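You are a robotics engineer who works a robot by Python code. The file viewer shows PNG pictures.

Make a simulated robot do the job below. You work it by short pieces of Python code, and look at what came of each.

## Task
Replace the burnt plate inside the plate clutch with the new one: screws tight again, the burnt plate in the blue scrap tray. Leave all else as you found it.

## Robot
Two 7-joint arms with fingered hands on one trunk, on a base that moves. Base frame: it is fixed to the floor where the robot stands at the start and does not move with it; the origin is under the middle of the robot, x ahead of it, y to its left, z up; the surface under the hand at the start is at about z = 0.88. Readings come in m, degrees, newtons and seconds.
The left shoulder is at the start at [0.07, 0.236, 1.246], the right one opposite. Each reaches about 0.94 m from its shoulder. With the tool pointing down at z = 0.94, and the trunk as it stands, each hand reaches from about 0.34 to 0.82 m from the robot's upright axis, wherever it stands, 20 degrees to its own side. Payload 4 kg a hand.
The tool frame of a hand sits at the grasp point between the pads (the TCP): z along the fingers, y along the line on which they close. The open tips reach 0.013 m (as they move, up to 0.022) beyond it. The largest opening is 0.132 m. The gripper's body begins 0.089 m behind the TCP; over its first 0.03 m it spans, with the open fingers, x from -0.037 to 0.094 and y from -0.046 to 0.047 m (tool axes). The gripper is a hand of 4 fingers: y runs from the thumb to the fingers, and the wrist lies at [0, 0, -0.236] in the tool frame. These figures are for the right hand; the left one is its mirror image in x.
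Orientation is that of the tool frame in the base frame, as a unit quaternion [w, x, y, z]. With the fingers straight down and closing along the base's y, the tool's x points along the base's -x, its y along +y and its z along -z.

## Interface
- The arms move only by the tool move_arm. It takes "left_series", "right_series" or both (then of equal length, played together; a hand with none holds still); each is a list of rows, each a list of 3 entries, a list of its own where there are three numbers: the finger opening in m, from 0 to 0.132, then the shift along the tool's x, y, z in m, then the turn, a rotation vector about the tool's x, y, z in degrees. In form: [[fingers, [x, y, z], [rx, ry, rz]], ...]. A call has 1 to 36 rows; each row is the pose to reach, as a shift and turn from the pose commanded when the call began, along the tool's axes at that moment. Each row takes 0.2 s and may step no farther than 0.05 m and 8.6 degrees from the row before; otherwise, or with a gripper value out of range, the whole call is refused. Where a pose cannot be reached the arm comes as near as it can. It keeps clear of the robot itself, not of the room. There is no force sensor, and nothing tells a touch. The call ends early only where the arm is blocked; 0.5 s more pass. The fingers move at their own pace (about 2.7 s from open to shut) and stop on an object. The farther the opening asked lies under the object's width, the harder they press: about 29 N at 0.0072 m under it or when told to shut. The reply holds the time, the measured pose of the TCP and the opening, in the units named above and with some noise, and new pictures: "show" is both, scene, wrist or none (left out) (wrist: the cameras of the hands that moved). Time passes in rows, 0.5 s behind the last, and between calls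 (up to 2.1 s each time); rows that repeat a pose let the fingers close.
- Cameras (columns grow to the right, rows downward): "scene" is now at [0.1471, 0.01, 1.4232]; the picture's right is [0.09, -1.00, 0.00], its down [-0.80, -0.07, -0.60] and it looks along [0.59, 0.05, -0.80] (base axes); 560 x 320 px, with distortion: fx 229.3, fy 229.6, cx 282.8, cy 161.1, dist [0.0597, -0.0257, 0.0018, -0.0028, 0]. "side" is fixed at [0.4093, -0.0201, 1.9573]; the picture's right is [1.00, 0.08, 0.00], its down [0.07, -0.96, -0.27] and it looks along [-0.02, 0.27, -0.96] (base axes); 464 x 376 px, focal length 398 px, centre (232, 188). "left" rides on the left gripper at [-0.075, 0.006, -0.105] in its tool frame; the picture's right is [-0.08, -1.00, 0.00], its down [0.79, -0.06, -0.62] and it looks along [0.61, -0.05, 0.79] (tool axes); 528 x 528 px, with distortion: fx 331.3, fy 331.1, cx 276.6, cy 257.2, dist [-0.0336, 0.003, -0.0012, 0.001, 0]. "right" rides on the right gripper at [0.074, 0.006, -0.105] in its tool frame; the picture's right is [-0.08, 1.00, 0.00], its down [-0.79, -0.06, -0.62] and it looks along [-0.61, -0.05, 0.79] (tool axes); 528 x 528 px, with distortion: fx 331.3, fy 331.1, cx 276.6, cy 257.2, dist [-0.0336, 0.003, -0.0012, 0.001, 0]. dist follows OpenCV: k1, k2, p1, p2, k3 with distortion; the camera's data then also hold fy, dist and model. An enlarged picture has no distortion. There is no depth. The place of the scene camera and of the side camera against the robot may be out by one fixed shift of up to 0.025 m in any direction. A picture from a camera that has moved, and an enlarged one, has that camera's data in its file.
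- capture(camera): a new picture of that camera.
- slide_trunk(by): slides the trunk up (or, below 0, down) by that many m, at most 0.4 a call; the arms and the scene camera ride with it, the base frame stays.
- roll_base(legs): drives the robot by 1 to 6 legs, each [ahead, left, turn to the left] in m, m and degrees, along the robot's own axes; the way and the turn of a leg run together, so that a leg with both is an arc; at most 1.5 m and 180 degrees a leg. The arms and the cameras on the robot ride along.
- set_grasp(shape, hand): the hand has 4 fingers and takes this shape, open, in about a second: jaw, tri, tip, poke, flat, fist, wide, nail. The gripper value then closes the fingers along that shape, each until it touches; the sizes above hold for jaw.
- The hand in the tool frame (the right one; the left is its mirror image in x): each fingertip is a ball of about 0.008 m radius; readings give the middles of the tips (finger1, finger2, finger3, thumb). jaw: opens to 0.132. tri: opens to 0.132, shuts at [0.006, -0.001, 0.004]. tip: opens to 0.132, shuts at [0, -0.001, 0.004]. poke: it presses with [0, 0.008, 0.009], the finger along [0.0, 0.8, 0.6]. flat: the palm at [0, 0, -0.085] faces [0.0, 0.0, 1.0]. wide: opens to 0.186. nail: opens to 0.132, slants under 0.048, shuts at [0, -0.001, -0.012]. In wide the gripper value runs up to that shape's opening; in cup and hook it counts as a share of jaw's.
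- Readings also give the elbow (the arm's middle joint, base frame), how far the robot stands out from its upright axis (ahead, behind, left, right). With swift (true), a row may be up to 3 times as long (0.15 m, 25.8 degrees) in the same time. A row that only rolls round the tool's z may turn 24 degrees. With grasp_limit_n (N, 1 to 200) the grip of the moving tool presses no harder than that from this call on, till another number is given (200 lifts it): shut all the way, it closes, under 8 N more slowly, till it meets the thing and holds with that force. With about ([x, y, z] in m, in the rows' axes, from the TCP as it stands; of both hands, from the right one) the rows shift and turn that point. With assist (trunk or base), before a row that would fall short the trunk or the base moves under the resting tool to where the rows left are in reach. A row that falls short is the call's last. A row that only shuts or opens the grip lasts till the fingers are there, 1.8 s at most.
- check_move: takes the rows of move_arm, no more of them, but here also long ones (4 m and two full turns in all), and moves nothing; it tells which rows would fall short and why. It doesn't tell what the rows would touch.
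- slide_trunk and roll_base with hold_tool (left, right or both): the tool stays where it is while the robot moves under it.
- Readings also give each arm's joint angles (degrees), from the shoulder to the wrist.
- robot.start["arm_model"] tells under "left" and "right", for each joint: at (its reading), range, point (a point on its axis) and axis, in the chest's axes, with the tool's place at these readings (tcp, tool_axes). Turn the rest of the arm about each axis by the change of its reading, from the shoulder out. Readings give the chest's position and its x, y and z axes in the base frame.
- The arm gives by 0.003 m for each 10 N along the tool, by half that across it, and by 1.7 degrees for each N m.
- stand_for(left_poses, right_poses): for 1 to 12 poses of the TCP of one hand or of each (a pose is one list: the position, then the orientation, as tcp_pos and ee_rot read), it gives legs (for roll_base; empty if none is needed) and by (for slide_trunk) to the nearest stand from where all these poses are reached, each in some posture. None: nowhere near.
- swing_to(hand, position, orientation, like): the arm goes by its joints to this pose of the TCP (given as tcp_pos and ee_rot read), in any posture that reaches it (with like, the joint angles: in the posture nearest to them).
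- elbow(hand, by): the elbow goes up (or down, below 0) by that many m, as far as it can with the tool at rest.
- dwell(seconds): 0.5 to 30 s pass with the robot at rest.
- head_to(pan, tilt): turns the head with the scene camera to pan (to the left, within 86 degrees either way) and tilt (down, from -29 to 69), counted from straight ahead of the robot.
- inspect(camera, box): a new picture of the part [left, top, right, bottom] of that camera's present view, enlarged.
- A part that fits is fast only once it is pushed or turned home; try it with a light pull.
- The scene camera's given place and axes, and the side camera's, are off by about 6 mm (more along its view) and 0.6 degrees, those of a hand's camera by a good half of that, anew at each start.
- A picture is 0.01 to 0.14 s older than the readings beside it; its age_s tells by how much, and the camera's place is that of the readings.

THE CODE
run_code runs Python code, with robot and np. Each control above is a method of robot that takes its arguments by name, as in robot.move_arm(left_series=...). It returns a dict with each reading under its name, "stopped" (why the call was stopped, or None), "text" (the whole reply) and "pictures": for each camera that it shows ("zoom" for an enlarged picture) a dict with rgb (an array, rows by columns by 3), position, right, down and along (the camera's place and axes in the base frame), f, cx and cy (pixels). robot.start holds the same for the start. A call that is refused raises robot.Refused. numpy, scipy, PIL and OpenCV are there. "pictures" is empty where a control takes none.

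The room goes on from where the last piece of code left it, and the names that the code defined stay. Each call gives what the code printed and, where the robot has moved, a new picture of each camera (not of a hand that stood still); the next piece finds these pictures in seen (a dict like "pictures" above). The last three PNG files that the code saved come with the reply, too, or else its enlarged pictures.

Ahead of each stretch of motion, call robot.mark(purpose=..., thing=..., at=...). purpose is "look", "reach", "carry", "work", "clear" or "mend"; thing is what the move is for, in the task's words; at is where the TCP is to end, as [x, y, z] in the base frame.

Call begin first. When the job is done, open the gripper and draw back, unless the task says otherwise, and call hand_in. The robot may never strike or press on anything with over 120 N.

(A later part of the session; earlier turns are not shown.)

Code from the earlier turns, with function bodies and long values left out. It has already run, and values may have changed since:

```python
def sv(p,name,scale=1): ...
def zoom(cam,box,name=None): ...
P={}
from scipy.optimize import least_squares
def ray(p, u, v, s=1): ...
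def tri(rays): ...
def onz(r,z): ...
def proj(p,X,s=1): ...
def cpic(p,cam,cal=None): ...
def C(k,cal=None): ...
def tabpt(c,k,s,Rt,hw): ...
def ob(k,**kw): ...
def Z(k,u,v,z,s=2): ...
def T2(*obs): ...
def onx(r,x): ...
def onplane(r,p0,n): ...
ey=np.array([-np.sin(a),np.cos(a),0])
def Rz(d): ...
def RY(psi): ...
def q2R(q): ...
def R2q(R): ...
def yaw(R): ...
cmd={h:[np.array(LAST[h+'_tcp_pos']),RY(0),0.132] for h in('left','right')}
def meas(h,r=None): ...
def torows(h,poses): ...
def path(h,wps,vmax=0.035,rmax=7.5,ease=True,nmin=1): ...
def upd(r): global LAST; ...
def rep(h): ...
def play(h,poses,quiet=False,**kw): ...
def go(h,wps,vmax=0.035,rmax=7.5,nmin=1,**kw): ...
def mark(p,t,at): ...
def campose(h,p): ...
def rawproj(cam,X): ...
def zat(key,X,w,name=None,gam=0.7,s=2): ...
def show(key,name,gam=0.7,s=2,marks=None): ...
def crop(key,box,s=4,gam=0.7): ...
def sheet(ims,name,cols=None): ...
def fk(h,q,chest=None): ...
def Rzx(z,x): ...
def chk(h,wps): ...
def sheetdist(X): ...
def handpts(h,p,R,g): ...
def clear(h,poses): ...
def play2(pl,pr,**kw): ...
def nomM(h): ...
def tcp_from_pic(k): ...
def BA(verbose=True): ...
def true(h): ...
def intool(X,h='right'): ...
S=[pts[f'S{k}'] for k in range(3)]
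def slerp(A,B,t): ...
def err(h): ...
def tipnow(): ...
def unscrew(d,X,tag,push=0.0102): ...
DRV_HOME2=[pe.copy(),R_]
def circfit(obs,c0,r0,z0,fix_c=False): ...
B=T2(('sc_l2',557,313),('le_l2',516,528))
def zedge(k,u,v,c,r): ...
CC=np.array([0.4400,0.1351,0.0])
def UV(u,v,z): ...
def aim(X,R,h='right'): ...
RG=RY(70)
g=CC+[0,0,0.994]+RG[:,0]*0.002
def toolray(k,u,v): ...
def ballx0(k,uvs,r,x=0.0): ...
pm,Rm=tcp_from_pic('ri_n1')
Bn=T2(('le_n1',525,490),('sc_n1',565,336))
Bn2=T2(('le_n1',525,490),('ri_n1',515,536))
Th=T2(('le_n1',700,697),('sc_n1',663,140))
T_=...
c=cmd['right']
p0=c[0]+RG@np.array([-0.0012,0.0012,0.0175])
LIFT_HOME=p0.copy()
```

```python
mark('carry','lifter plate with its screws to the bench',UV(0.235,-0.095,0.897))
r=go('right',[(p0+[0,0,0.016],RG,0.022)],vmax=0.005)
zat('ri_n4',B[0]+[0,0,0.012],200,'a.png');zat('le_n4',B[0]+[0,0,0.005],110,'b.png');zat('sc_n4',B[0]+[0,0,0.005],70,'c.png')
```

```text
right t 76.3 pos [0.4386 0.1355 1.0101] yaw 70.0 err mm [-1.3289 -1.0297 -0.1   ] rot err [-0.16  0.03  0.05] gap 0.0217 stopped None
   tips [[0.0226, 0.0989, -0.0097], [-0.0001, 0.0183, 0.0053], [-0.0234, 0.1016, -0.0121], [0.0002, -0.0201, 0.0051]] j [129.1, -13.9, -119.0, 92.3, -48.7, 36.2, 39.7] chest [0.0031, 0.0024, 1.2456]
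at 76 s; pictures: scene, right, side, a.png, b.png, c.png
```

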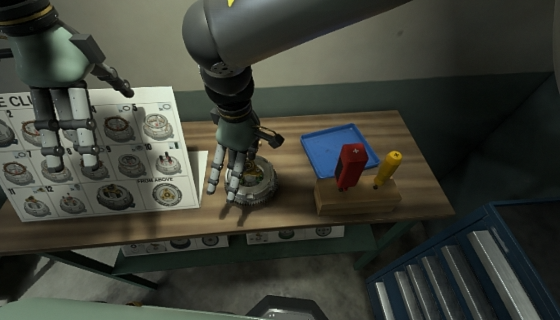

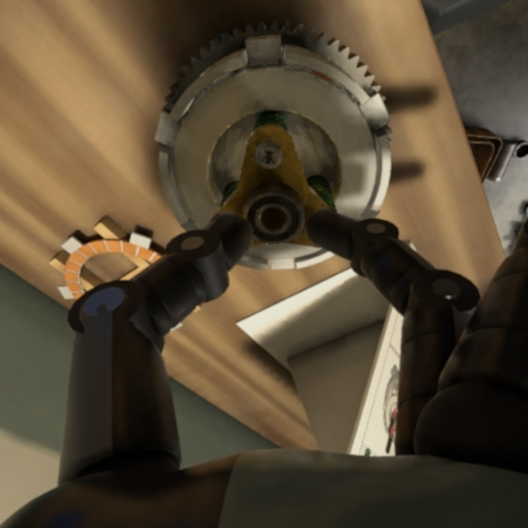

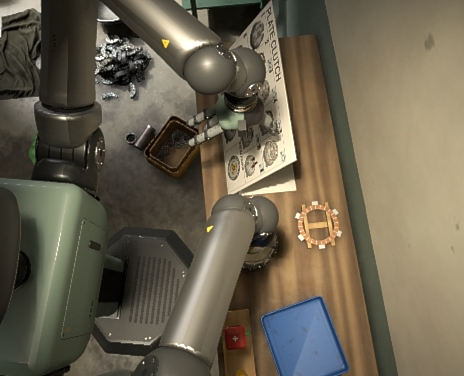

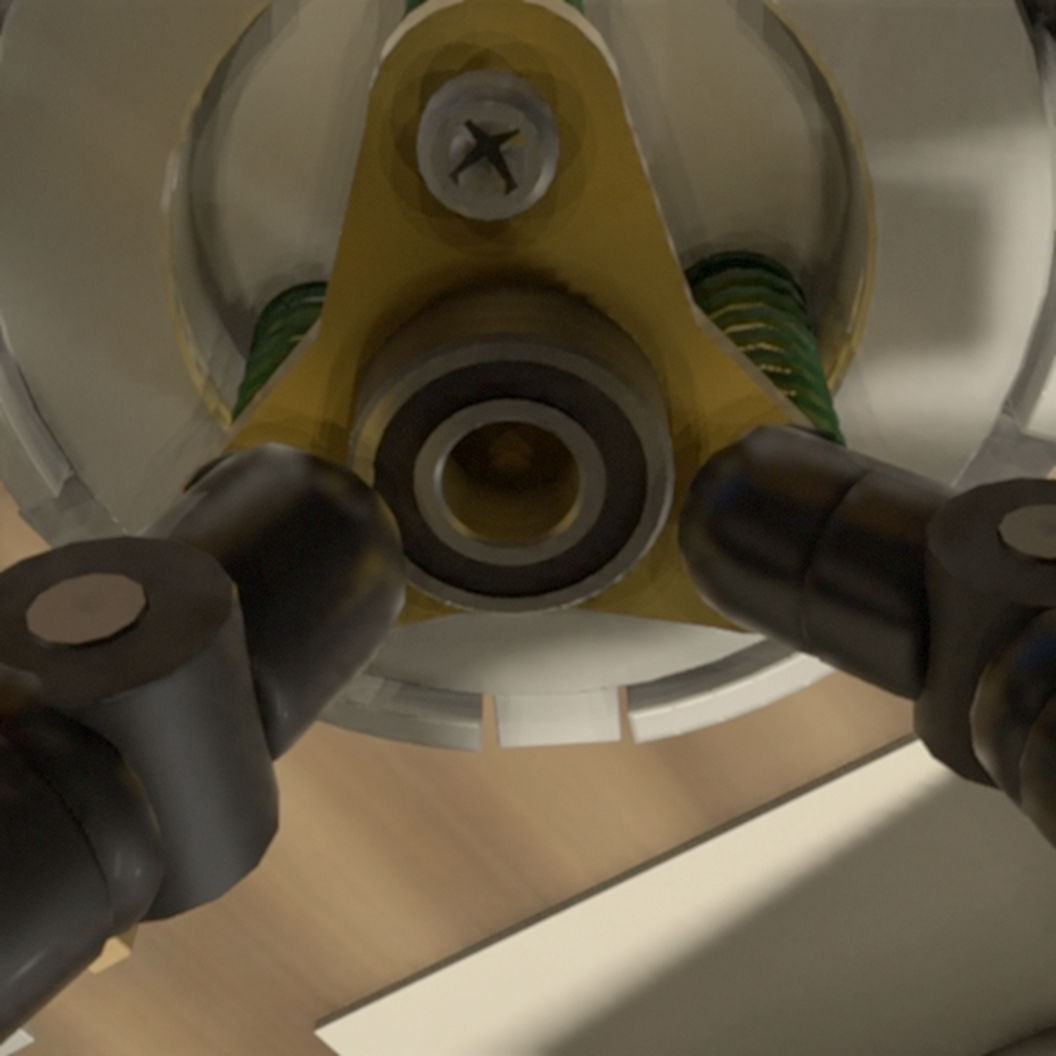

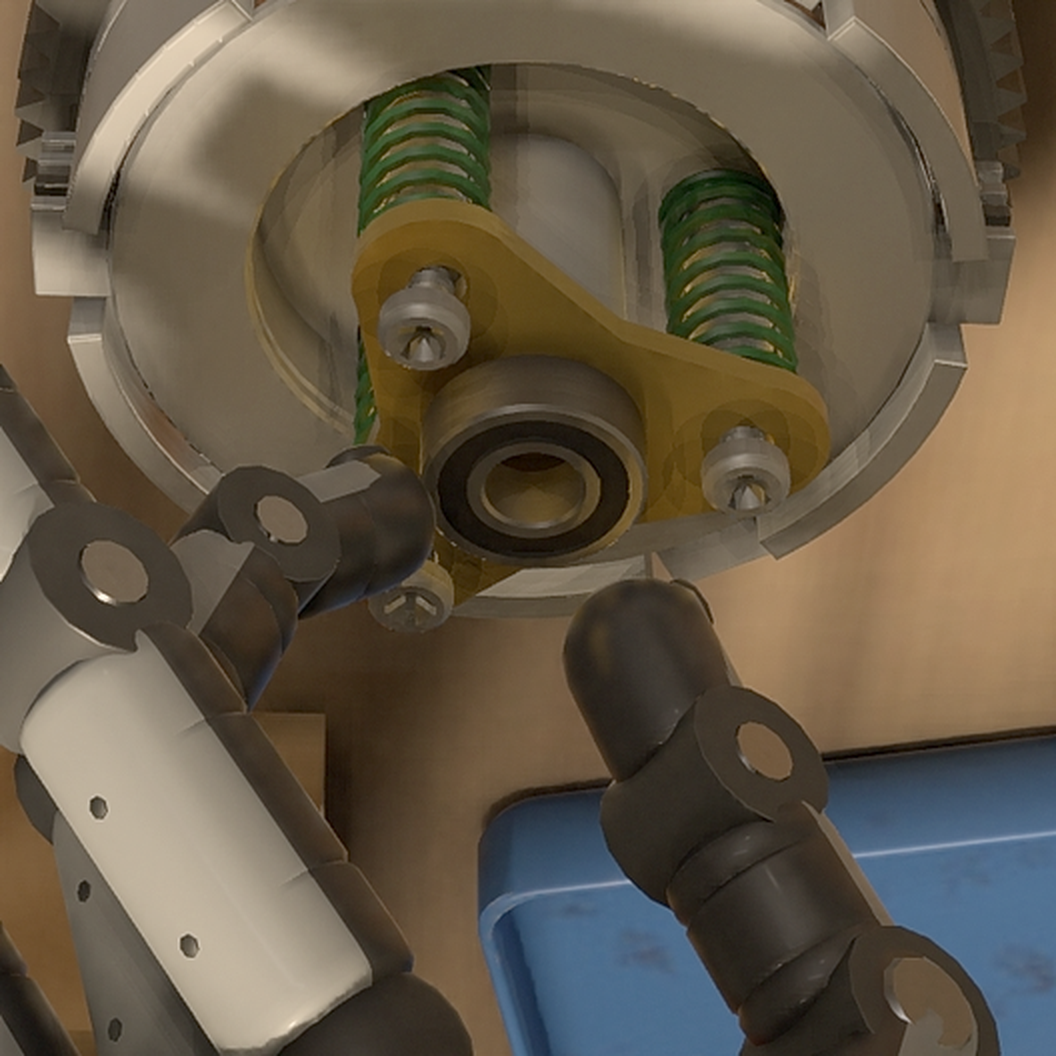

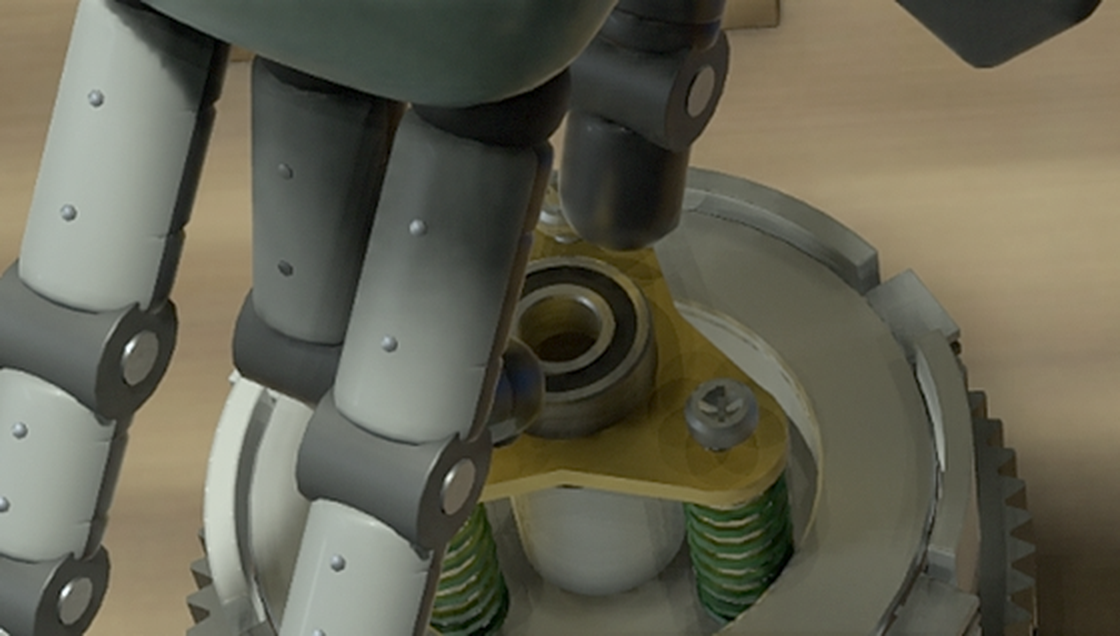

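```python
SC=[CC+0.027*np.array([np.cos(a),np.sin(a),0]) for a in np.radians([10,130,250])]
ims=[]
for k in range(3):
    zat(f'le_o{k}',SC[k]+[0,0,0.983],44);ims.append(crop(f'le_o{k}',(130,110,400,420),2))
sheet(ims,'a.png')
ims=[crop('le_l2',b,4) for b in[(315,195,435,320),(140,110,260,235),(135,260,255,385)]]+[crop('le_g1',(335,210,455,335),4),crop('le_g1',(160,135,280,260),4),crop('le_j2',(140,255,260,380),4)]
sheet(ims,'b.png',3)
zat('ri_o3',SC[2]+[0,0,0.983],110,'c.png',gam=0.55)
```

```text
at 76 s; pictures: a.png, b.png, c.png
```

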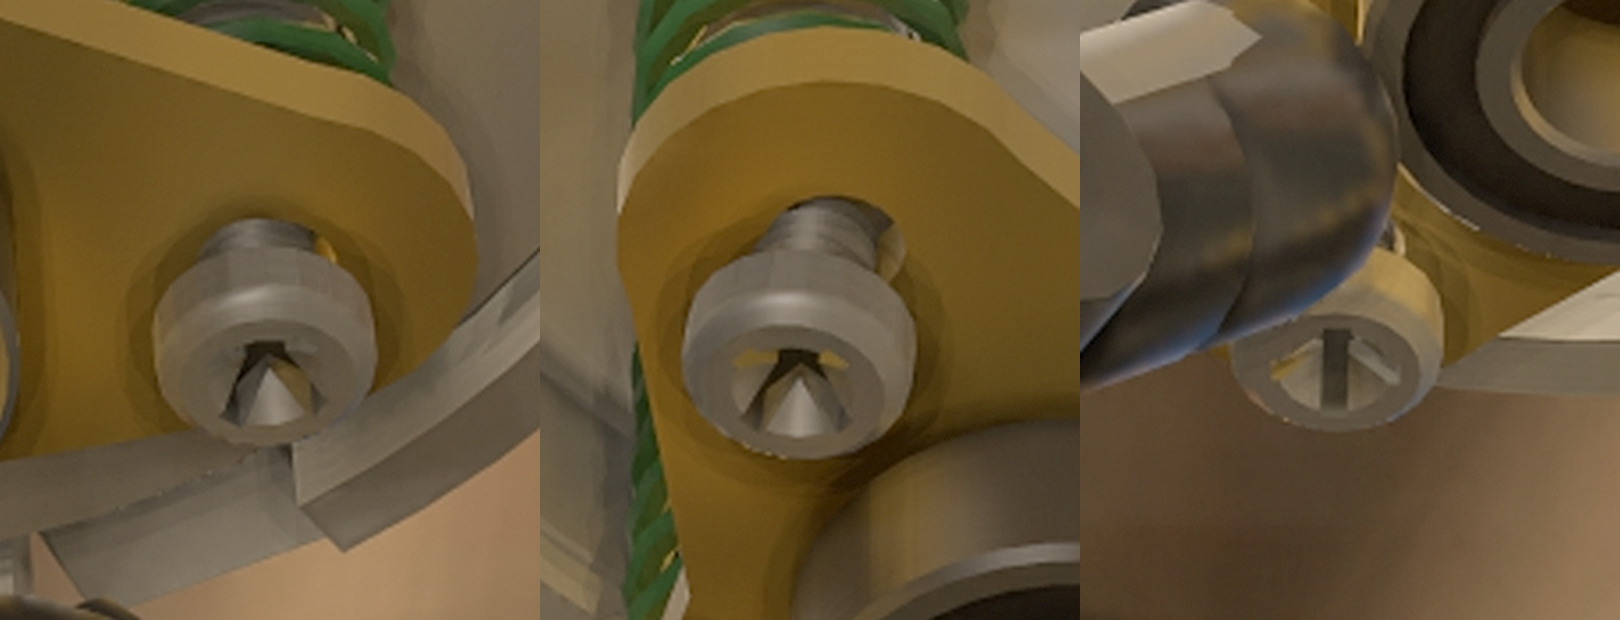

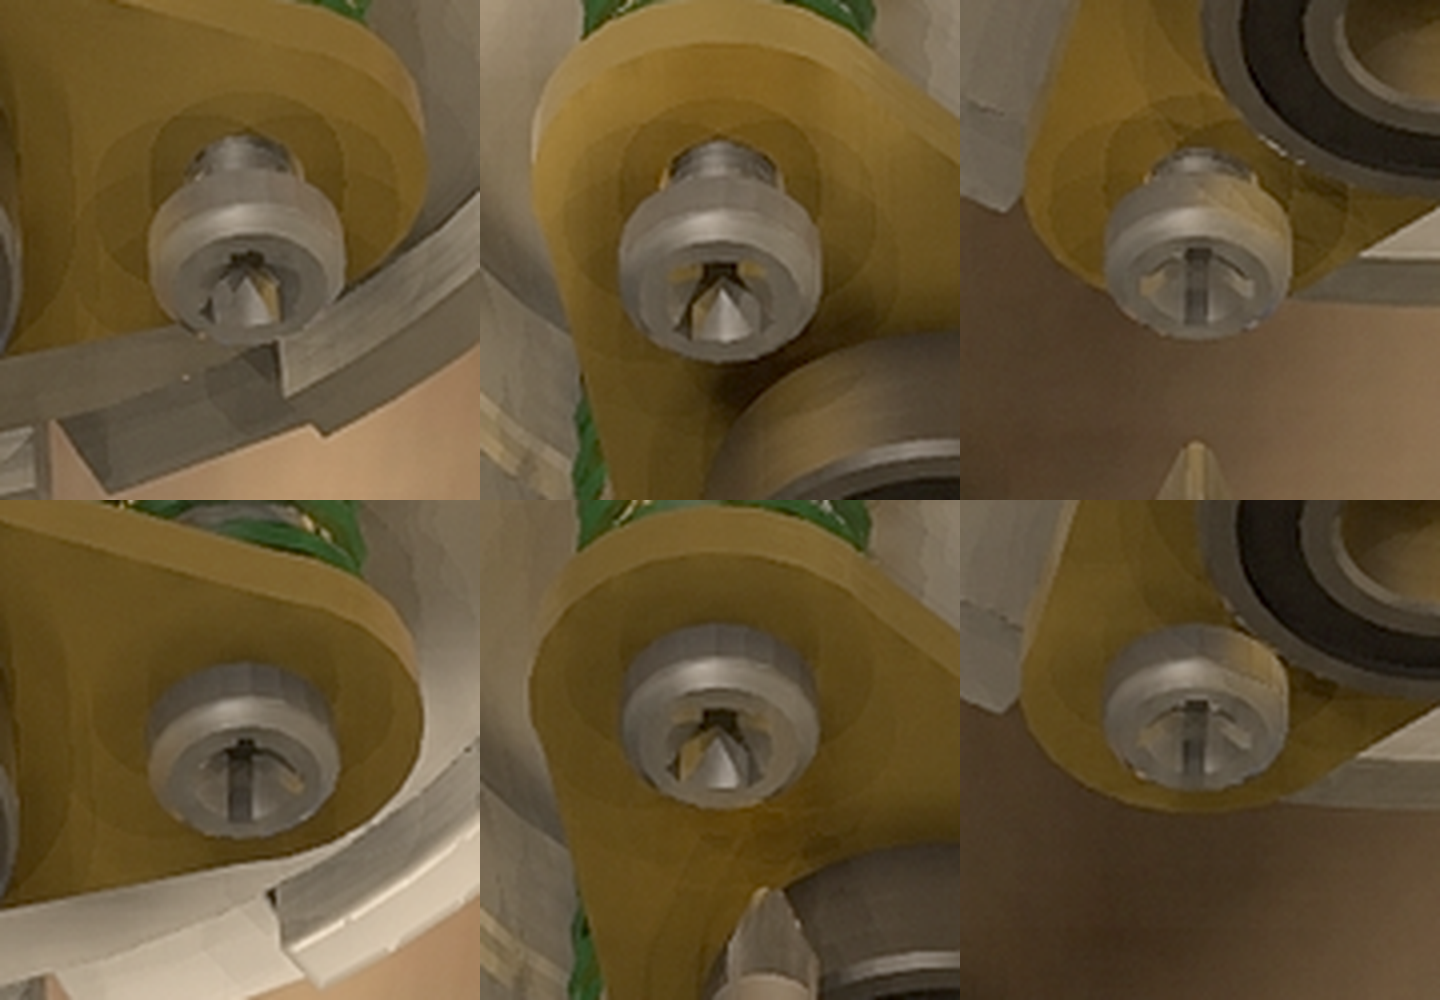

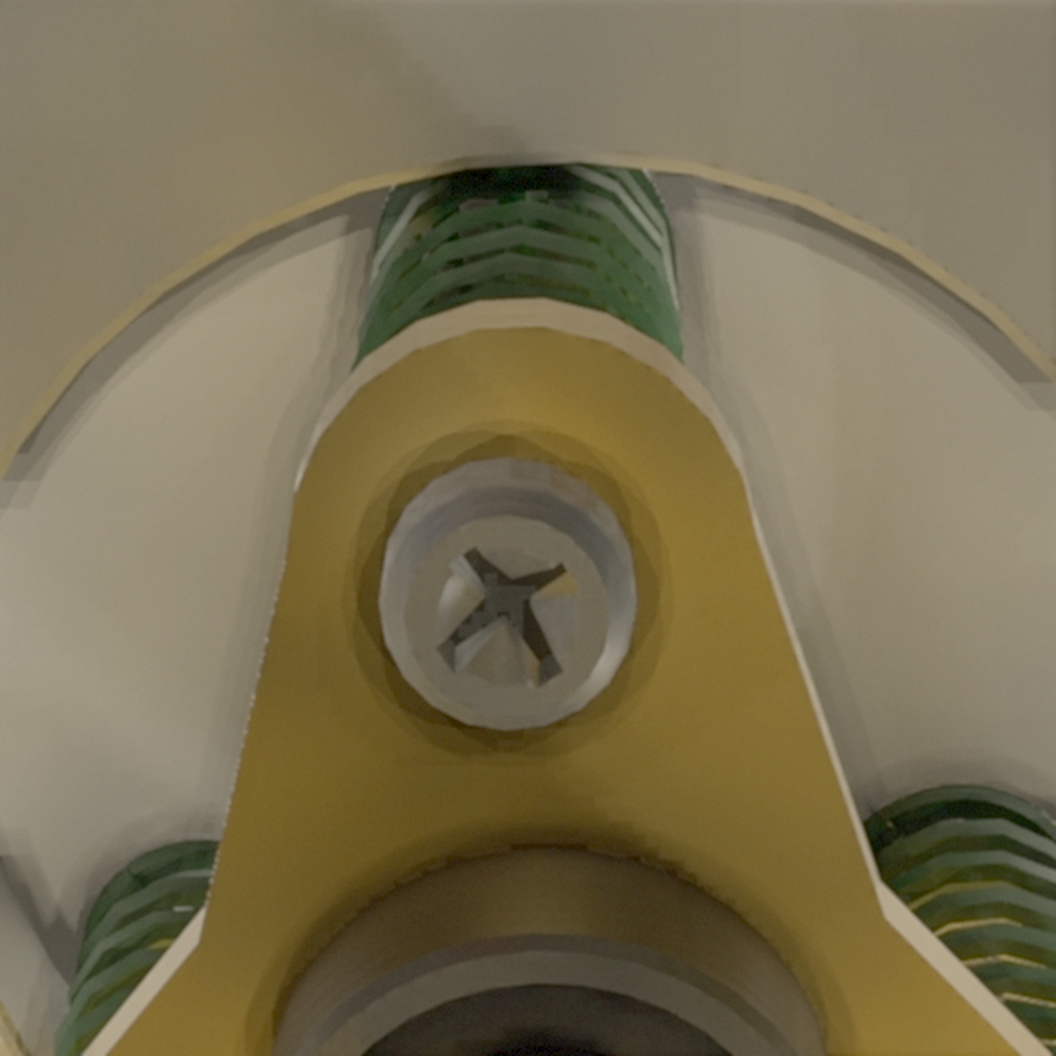

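```python
mark('mend','red screwdriver, to finish the third screw',DRV_HOME2[0])
c=cmd['right'];R_=RY(10)
top=DRV_HOME2[0]+[0,0,0.098]
r=go('right',[(c[0]+[0,0,0.03],RG,0.04),(c[0]+[0,-0.03,0.11],RY(55),0.09),(top+[0,0.075,0.005],RY(25),0.132)],vmax=0.035,quiet=True)
r=robot.set_grasp(shape='jaw',hand='right');upd(r)
r=go('right',[(top+[0,0.01,0.002],R_,0.066),(top,R_,0.062)],vmax=0.015)
zat('ri_p1',top+[0,0,-0.035],200,'a.png',gam=0.6)
```

```text
right t 81.7 pos [ 0.4167 -0.0899  1.1379] yaw 10.2 err mm [-2.6151 -1.4108  0.4048] rot err [-0.01  0.11  0.21] gap 0.0706 stopped None
   tips [[0.0236, 0.0406, 0.0055], [0.0004, 0.0404, 0.0052], [-0.0233, 0.0411, 0.0059], [-0.0002, -0.0468, 0.003]] j [141.8, 25.2, -112.8, 119.3, -67.4, 40.8, 82.8] chest [0.003, 0.0002, 1.2458]
at 82 s; pictures: scene, right, side, a.png
```

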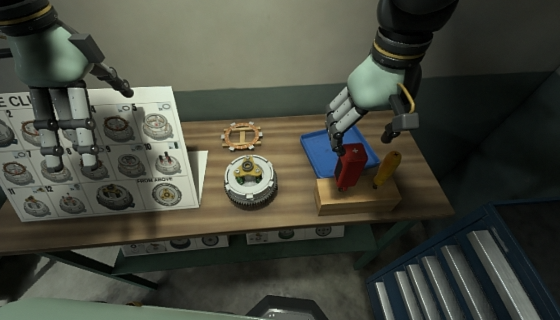

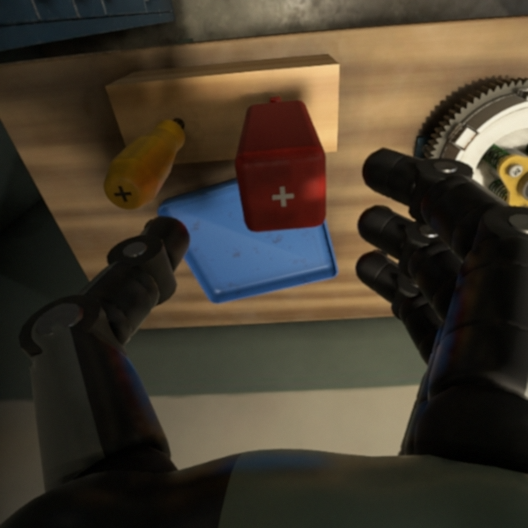

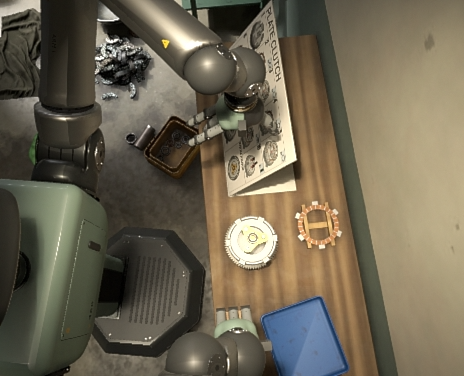

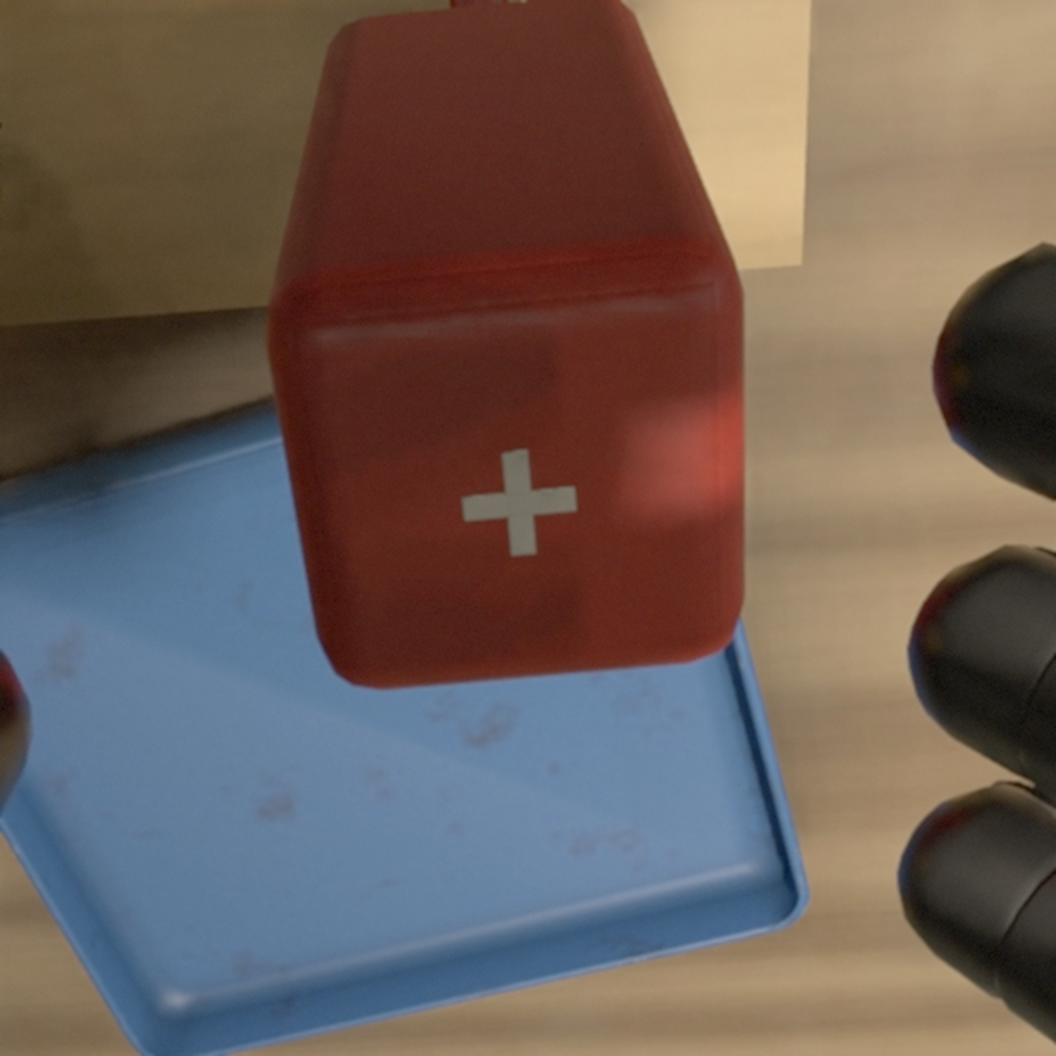

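```python
pg=DRV_HOME2[0]+ey*0.0005
r=go('right',[(pg,R_,0.058)],vmax=0.03,quiet=True)
r=play('right',[(pg,R_,0.0)],grasp_limit_n=200)
s2=np.array([0.4305,0.1099,0.9885]);TIPC=np.array([-0.0005,-0.0025,-0.155])
tg=s2+[0,0,0.006]-TIPC
r=go('right',[(pg+[0,0,0.075],R_,0),(pg+[0,0.015,0.105],R_,0),(pg+[0,0.06,0.122],R_,0),(tg+[0,-0.02,0.012],R_,0),(tg,R_,0)],vmax=0.03)
zat('le_p2',s2+[0,0,0.003],56,'a.png');zat('sc_p2',s2+[0,0,0.003],42,'b.png')
```

```text
right t 84.8 pos [ 0.4166 -0.0878  1.0388] yaw 10.2 err mm [-2.6283  0.1968 -0.6952] rot err [-0.01  0.11  0.21] gap 0.0363 stopped None
   tips [[0.0227, 0.0239, 0.0049], [-0.0003, 0.0267, 0.0052], [-0.0235, 0.0248, 0.0053], [-0.0002, -0.0283, 0.0028]] j [131.3, 23.9, -117.0, 124.0, -61.7, 26.2, 87.5] chest [0.003, -0.0, 1.2449]
right t 87.7 pos [0.4287 0.1086 1.15  ] yaw 10.2 err mm [-2.3 -3.8  0.5] rot err [-0.01  0.11  0.21] gap 0.0352 stopped None
   tips [[0.0227, 0.0239, 0.0049], [-0.0003, 0.0267, 0.0052], [-0.0227, 0.0232, 0.0048], [-0.0002, -0.027, 0.0036]] j [138.1, -5.4, -107.2, 90.9, -65.7, 47.5, 89.3] chest [0.0026, 0.0016, 1.245]
at 88 s; pictures: scene, right, side, a.png, b.png
```

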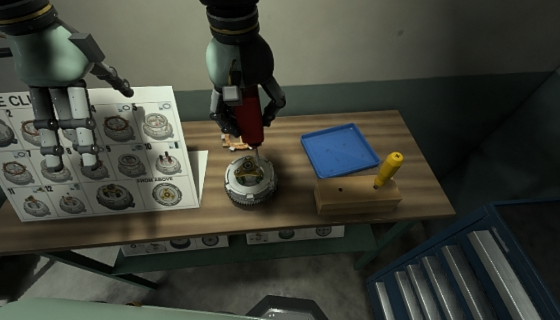

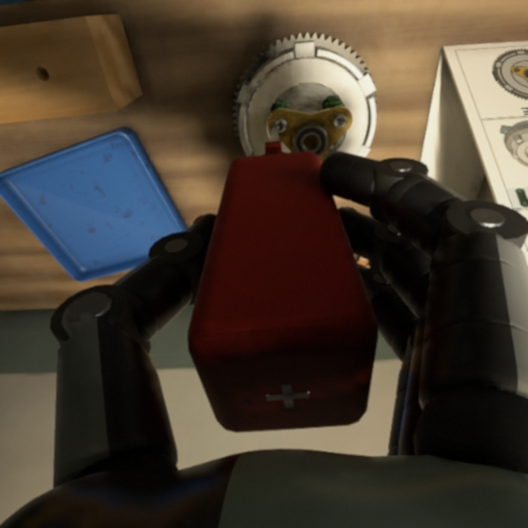

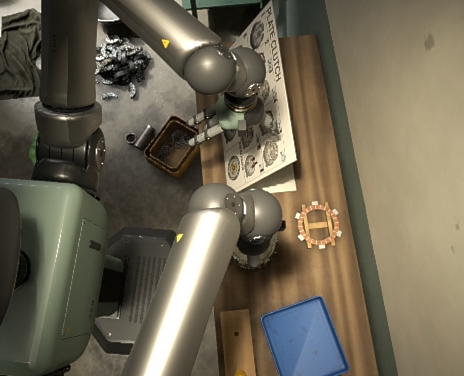

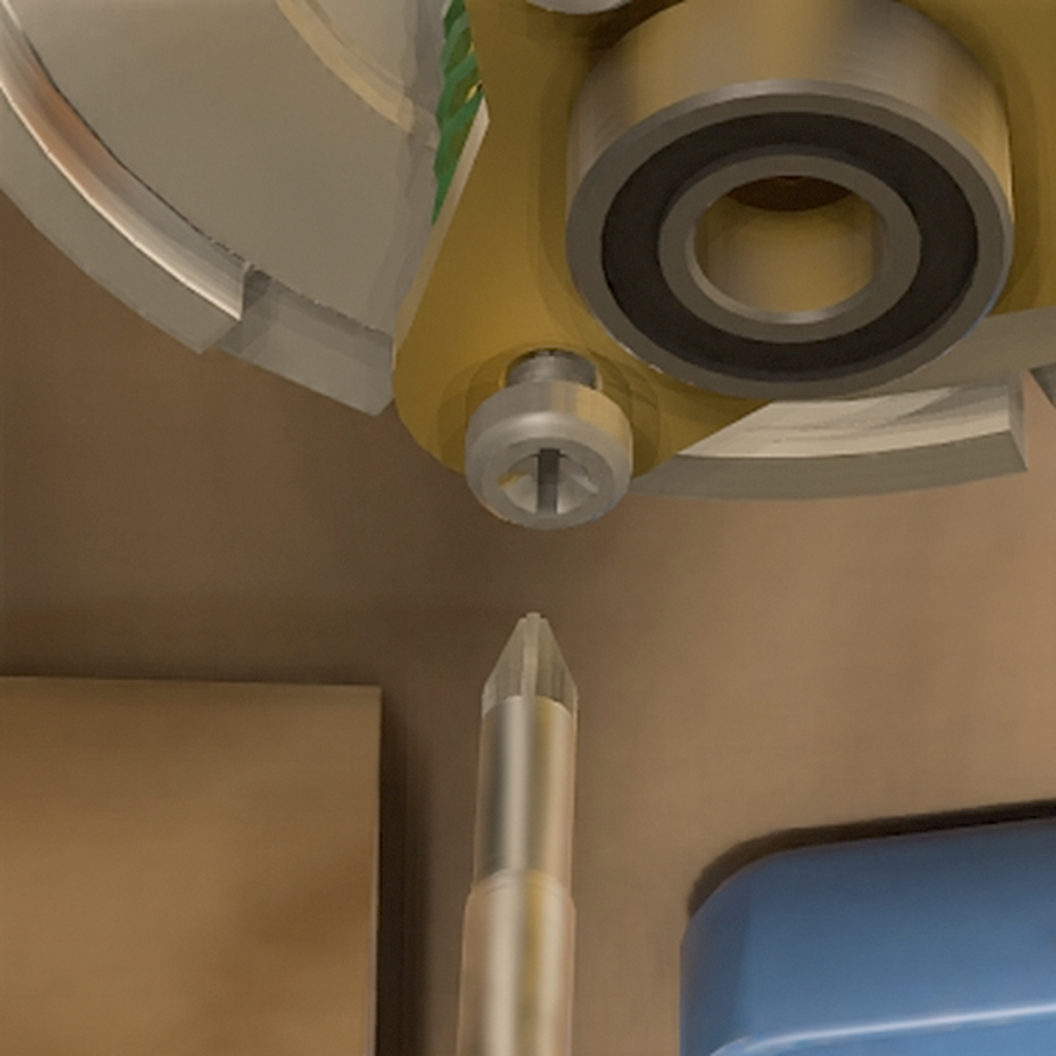

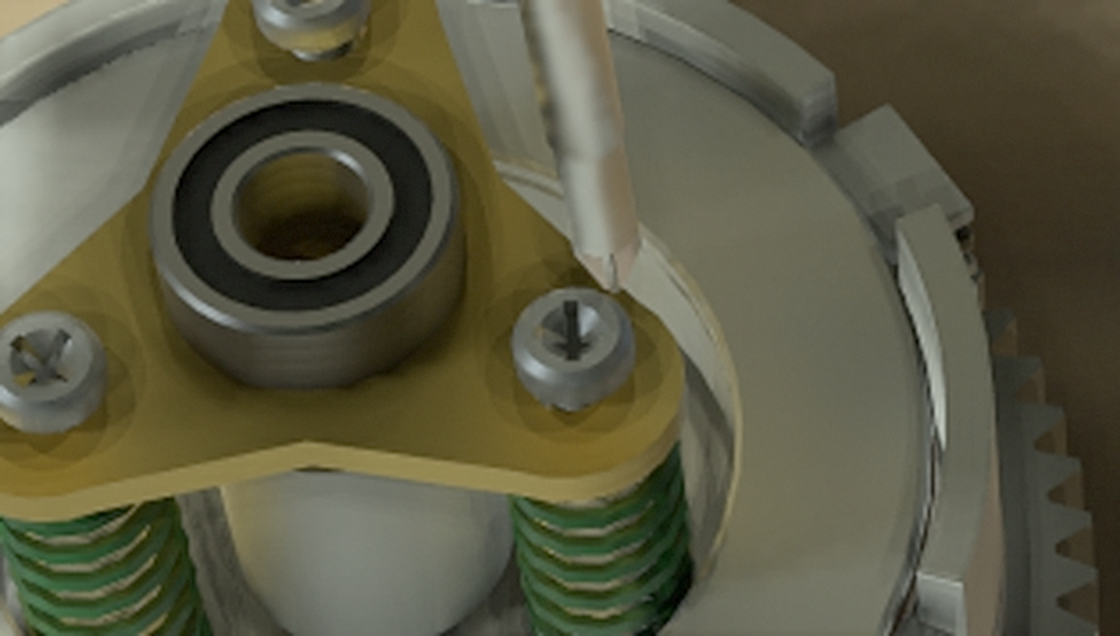

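```python
tip=T2(('sc_p2',615,291),('le_p2',534,614));s2=T2(('sc_p2',572,331),('le_p2',548,481));d=s2[0]-tip[0];print(tip,s2,d*1000)
c=cmd['right'];p0=c[0]+d
mark('work','unscrew the third screw fully',p0+[0,0,0.001])
r=play('right',[(p0+[0,0,z],R_,0) for z in[0.004,0.002,-0.0015,-0.005,-0.0102,-0.0102,-0.0102]])
zat('le_q1',s2[0]+[0,0,0.003],56)
r=play('right',[(p0+[0,0,z],R_,0) for z in[-0.0102]],quiet=True)
zat('le_q2',s2[0]+[0,0,0.003],56)
r=play('right',[(p0+[0,0,z],R_,0) for z in[-0.005,0.0,0.005,0.010,0.014]])
zat('le_q3',s2[0]+[0,0,0.003],56)
sheet([crop(k,(170,140,380,370),2) for k in('le_p2','le_q1','le_q2','le_q3')],'a.png')
zat('le_q4',np.mean(S,0)+[0,0,0.005],100,'b.png');zat('sc_q4',np.mean(S,0)+[0,0,0.005],50,'c.png')
```

```text
(array([0.4319, 0.1049, 0.9942]), array([0.0001, 0.0001])) (array([0.4319, 0.1094, 0.9869]), array([0.0003, 0.0003])) [ 0.0116  4.5772 -7.3122]
right t 89.2 pos [0.4295 0.116  1.1387] yaw 10.0 err mm [-1.5116 -0.9772  6.7122] rot err [ 0.1   0.12 -0.02] gap 0.0356 stopped None
   tips [[0.0227, 0.0239, 0.0049], [-0.0003, 0.0267, 0.0052], [-0.0227, 0.0232, 0.0048], [-0.0002, -0.027, 0.0036]] j [136.7, -6.6, -107.2, 90.3, -65.4, 46.0, 90.0] chest [0.0027, 0.0024, 1.2457]
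right t 92.6 pos [0.4286 0.1163 1.156 ] yaw 10.0 err mm [-2.4116 -0.6772 -0.1878] rot err [ 0.1   0.12 -0.02] gap 0.0356 stopped None
   tips [[0.0227, 0.0239, 0.0049], [-0.0003, 0.0267, 0.0052], [-0.0227, 0.0232, 0.0048], [-0.0002, -0.027, 0.0036]] j [138.5, -6.5, -106.8, 88.9, -66.8, 48.4, 88.4] chest [0.0039, 0.0022, 1.244]
at 93 s; pictures: scene, right, side, a.png, b.png, c.png
```

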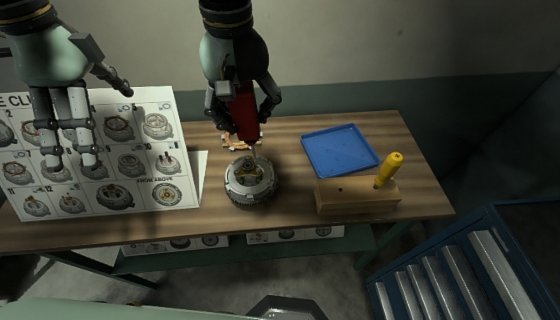

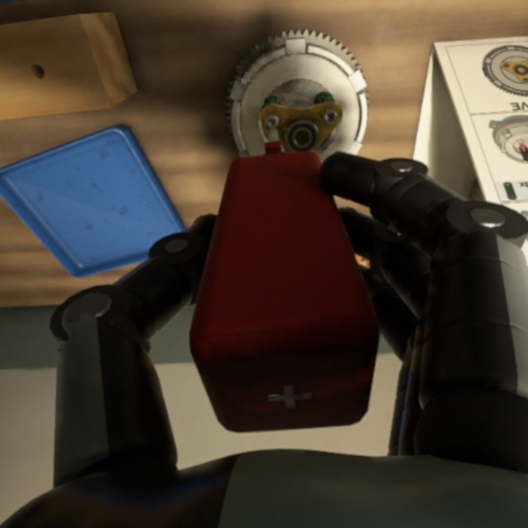

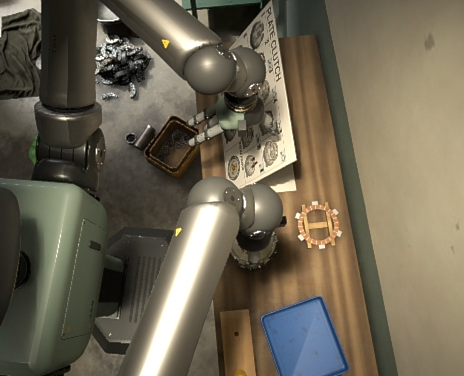

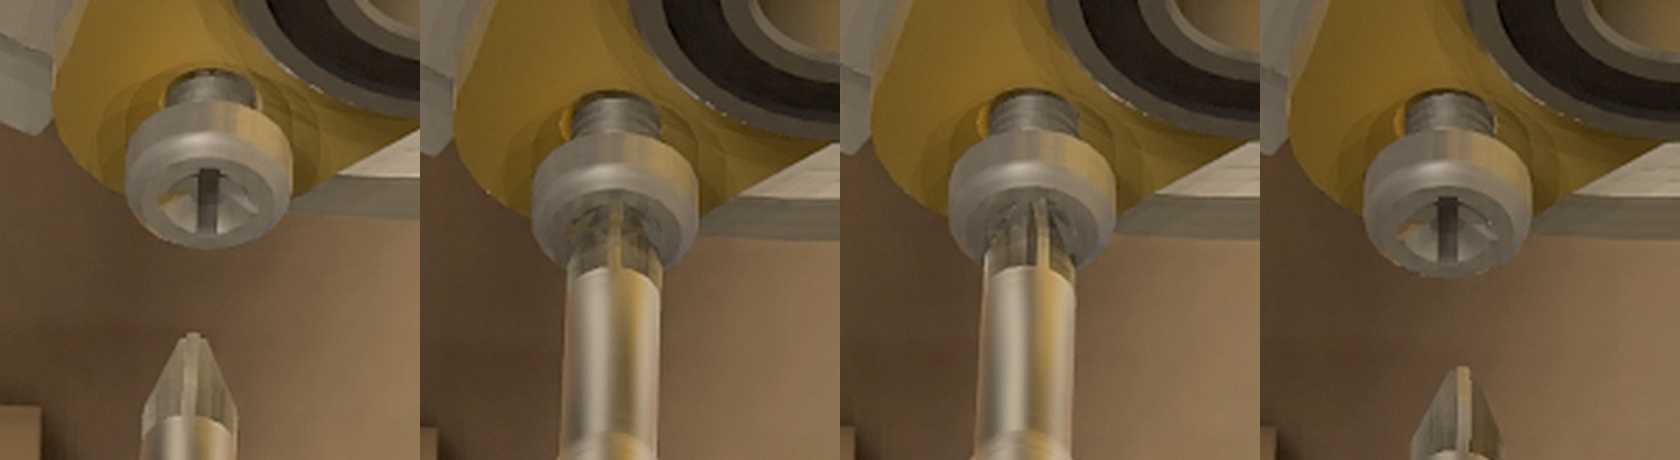

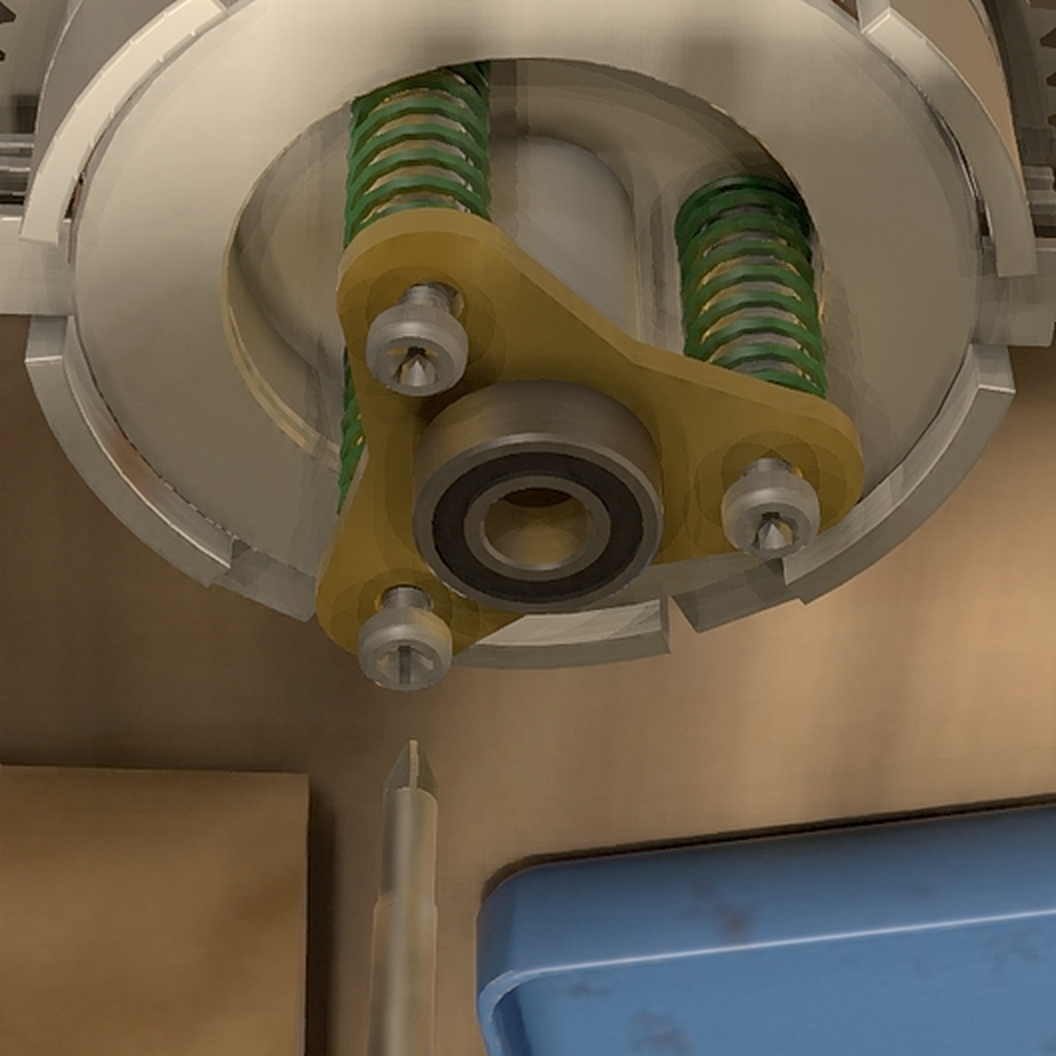

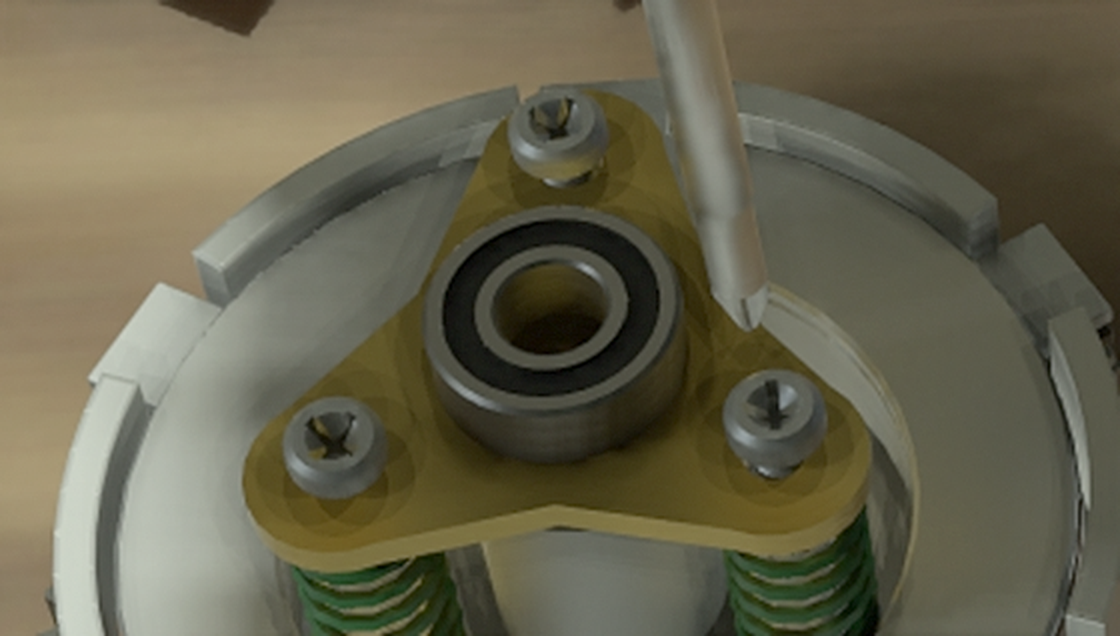

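```python
tip=T2(('sc_q4',751,329),('le_q4',413,741));print(tip)
for nm,a,b in[('S0',(554,117),(772,528)),('S1',(332,431),(417,363)),('S2',(773,401),(405,662)),('B',(552,307),(538,523))]: print(nm,T2(('sc_q4',*a),('le_q4',*b)))
TIPC=tip[0]-cmd['right'][0];print('tip from cmd',TIPC)
HOLE=np.array([0.4178,-0.0912,0.9503])
c=cmd['right'];tg=HOLE+[0,0,0.005]-TIPC
mark('carry','red screwdriver back to its block',HOLE+[0,0,0.09])
r=go('right',[(c[0]+[0,-0.04,0.003],R_,0),([tg[0],tg[1]+0.04,1.14],R_,0),(tg+[0,0,0.008],R_,0),(tg,R_,0)],vmax=0.03)
zat('sc_r1',HOLE+[0,0,0.003],46);zat('le_r1',HOLE,60)
sheet([crop('sc_r1',(130,30,430,290),2,0.6),crop('le_r1',(114,134,414,394),2,0.6)],'a.png')
```

```text
(array([0.4325, 0.1115, 1.002 ]), array([0., 0.]))
S0 (array([0.4673, 0.1406, 0.9893]), array([0.0001, 0.0001]))
S1 (array([0.4235, 0.1563, 0.9895]), array([0.0002, 0.0002]))
S2 (array([0.4318, 0.1103, 0.9892]), array([0.0003, 0.0003]))
B (array([0.4415, 0.136 , 0.9896]), array([0.0002, 0.0002]))
tip from cmd [ 0.0014 -0.0055 -0.1542]
right t 94.9 pos [ 0.4142 -0.0871  1.1088] yaw 10.1 err mm [-2.1534 -1.3841 -0.6644] rot err [0.1  0.12 0.1 ] gap 0.0356 stopped None
   tips [[0.0227, 0.0239, 0.0049], [-0.0003, 0.0267, 0.0052], [-0.0227, 0.0232, 0.0048], [-0.0002, -0.027, 0.0036]] j [138.6, 25.3, -113.1, 121.7, -65.8, 36.4, 85.3] chest [0.0019, 0.0015, 1.2454]
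at 95 s; pictures: scene, right, side, a.png
```

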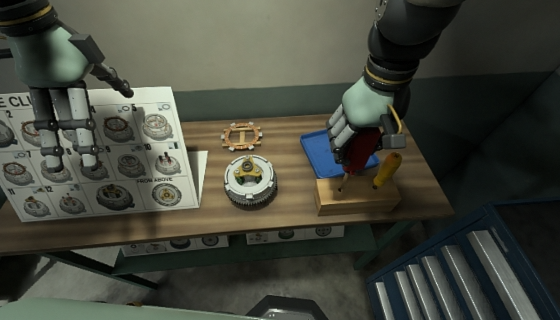

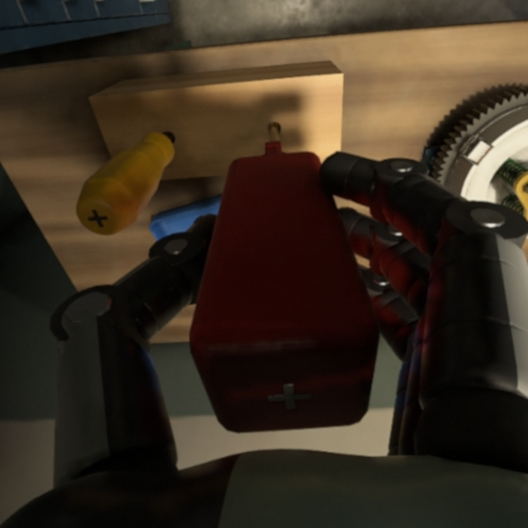

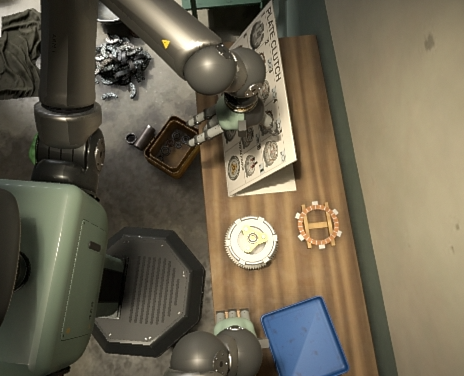

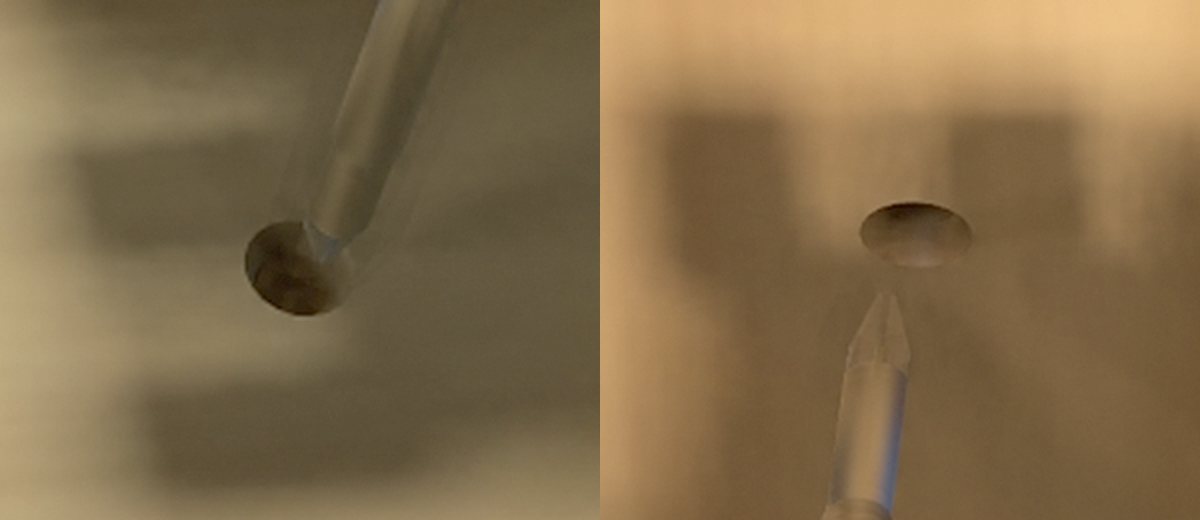

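```python
tip=T2(('sc_r1',583,320),('le_r1',514,561));ho=T2(('sc_r1',558,328),('le_r1',544,503));d=ho[0]-tip[0];print(tip,ho,d*1000)
c=cmd['right'];p0=c[0]+d
pe=p0+[0,0,-0.063]-ey*0.0012
r=go('right',[(p0+[0,0,0.002],R_,0),(p0+[0,0,-0.01],R_,0),(pe,R_,0)],vmax=0.014)
DRV_HOME2=[pe.copy(),R_]
mark('clear','red screwdriver',pe+[0,0,0.1])
r=play('right',[(pe,R_,0.06)],quiet=True)
r=go('right',[(pe+[0,0,0.09],R_,0.06),(pe+[0,0.03,0.10],RY(15),0.09),(pe+[0.005,0.075,0.10],RY(25),0.132)],vmax=0.035,quiet=True)
mark('reach','lifter plate with its three screws',g)
r=robot.set_grasp(shape='tip',hand='right');upd(r);cmd['right'][2]=0.132
pl0=LIFT_HOME+[0.0005,0.001,0]
r=go('right',[(pl0+[0,-0.02,0.06],RY(66),0.045),(pl0+[0,0,0.016],RG,0.037)],vmax=0.025)
zat('ri_r2',B[0],200,'a.png');zat('le_r2',B[0]+[0,0,0.005],110,'b.png')
```

```text
(array([ 0.4171, -0.0931,  0.9534]), array([0.0006, 0.0006])) (array([ 0.4193, -0.0919,  0.9476]), array([0.0006, 0.0006])) [ 2.2264  1.2065 -5.874 ]
right t 96.5 pos [ 0.4181 -0.0892  1.042 ] yaw 10.0 err mm [-0.6881 -3.5088  1.4096] rot err [ 0.1   0.12 -0.02] gap 0.0356 stopped None
   tips [[0.0227, 0.0239, 0.0049], [-0.0003, 0.0267, 0.0052], [-0.0227, 0.0232, 0.0048], [-0.0002, -0.027, 0.0036]] j [131.4, 24.0, -116.6, 123.7, -62.2, 26.6, 87.4] chest [0.0021, 0.0013, 1.245]
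right t 103.1 pos [0.4395 0.1351 1.0124] yaw 70.0 err mm [-0.9289 -2.4297  2.2   ] rot err [ 0.07 -0.09  0.05] gap 0.0366 stopped None
   tips [[0.023, 0.0983, -0.0085], [0.0003, 0.0176, 0.0028], [-0.0228, 0.1006, -0.0116], [-0.001, -0.0312, 0.0037]] j [128.2, -13.3, -117.9, 92.2, -50.5, 35.4, 38.8] chest [0.0038, 0.0029, 1.2456]
at 103 s; pictures: scene, right, side, a.png, b.png
```

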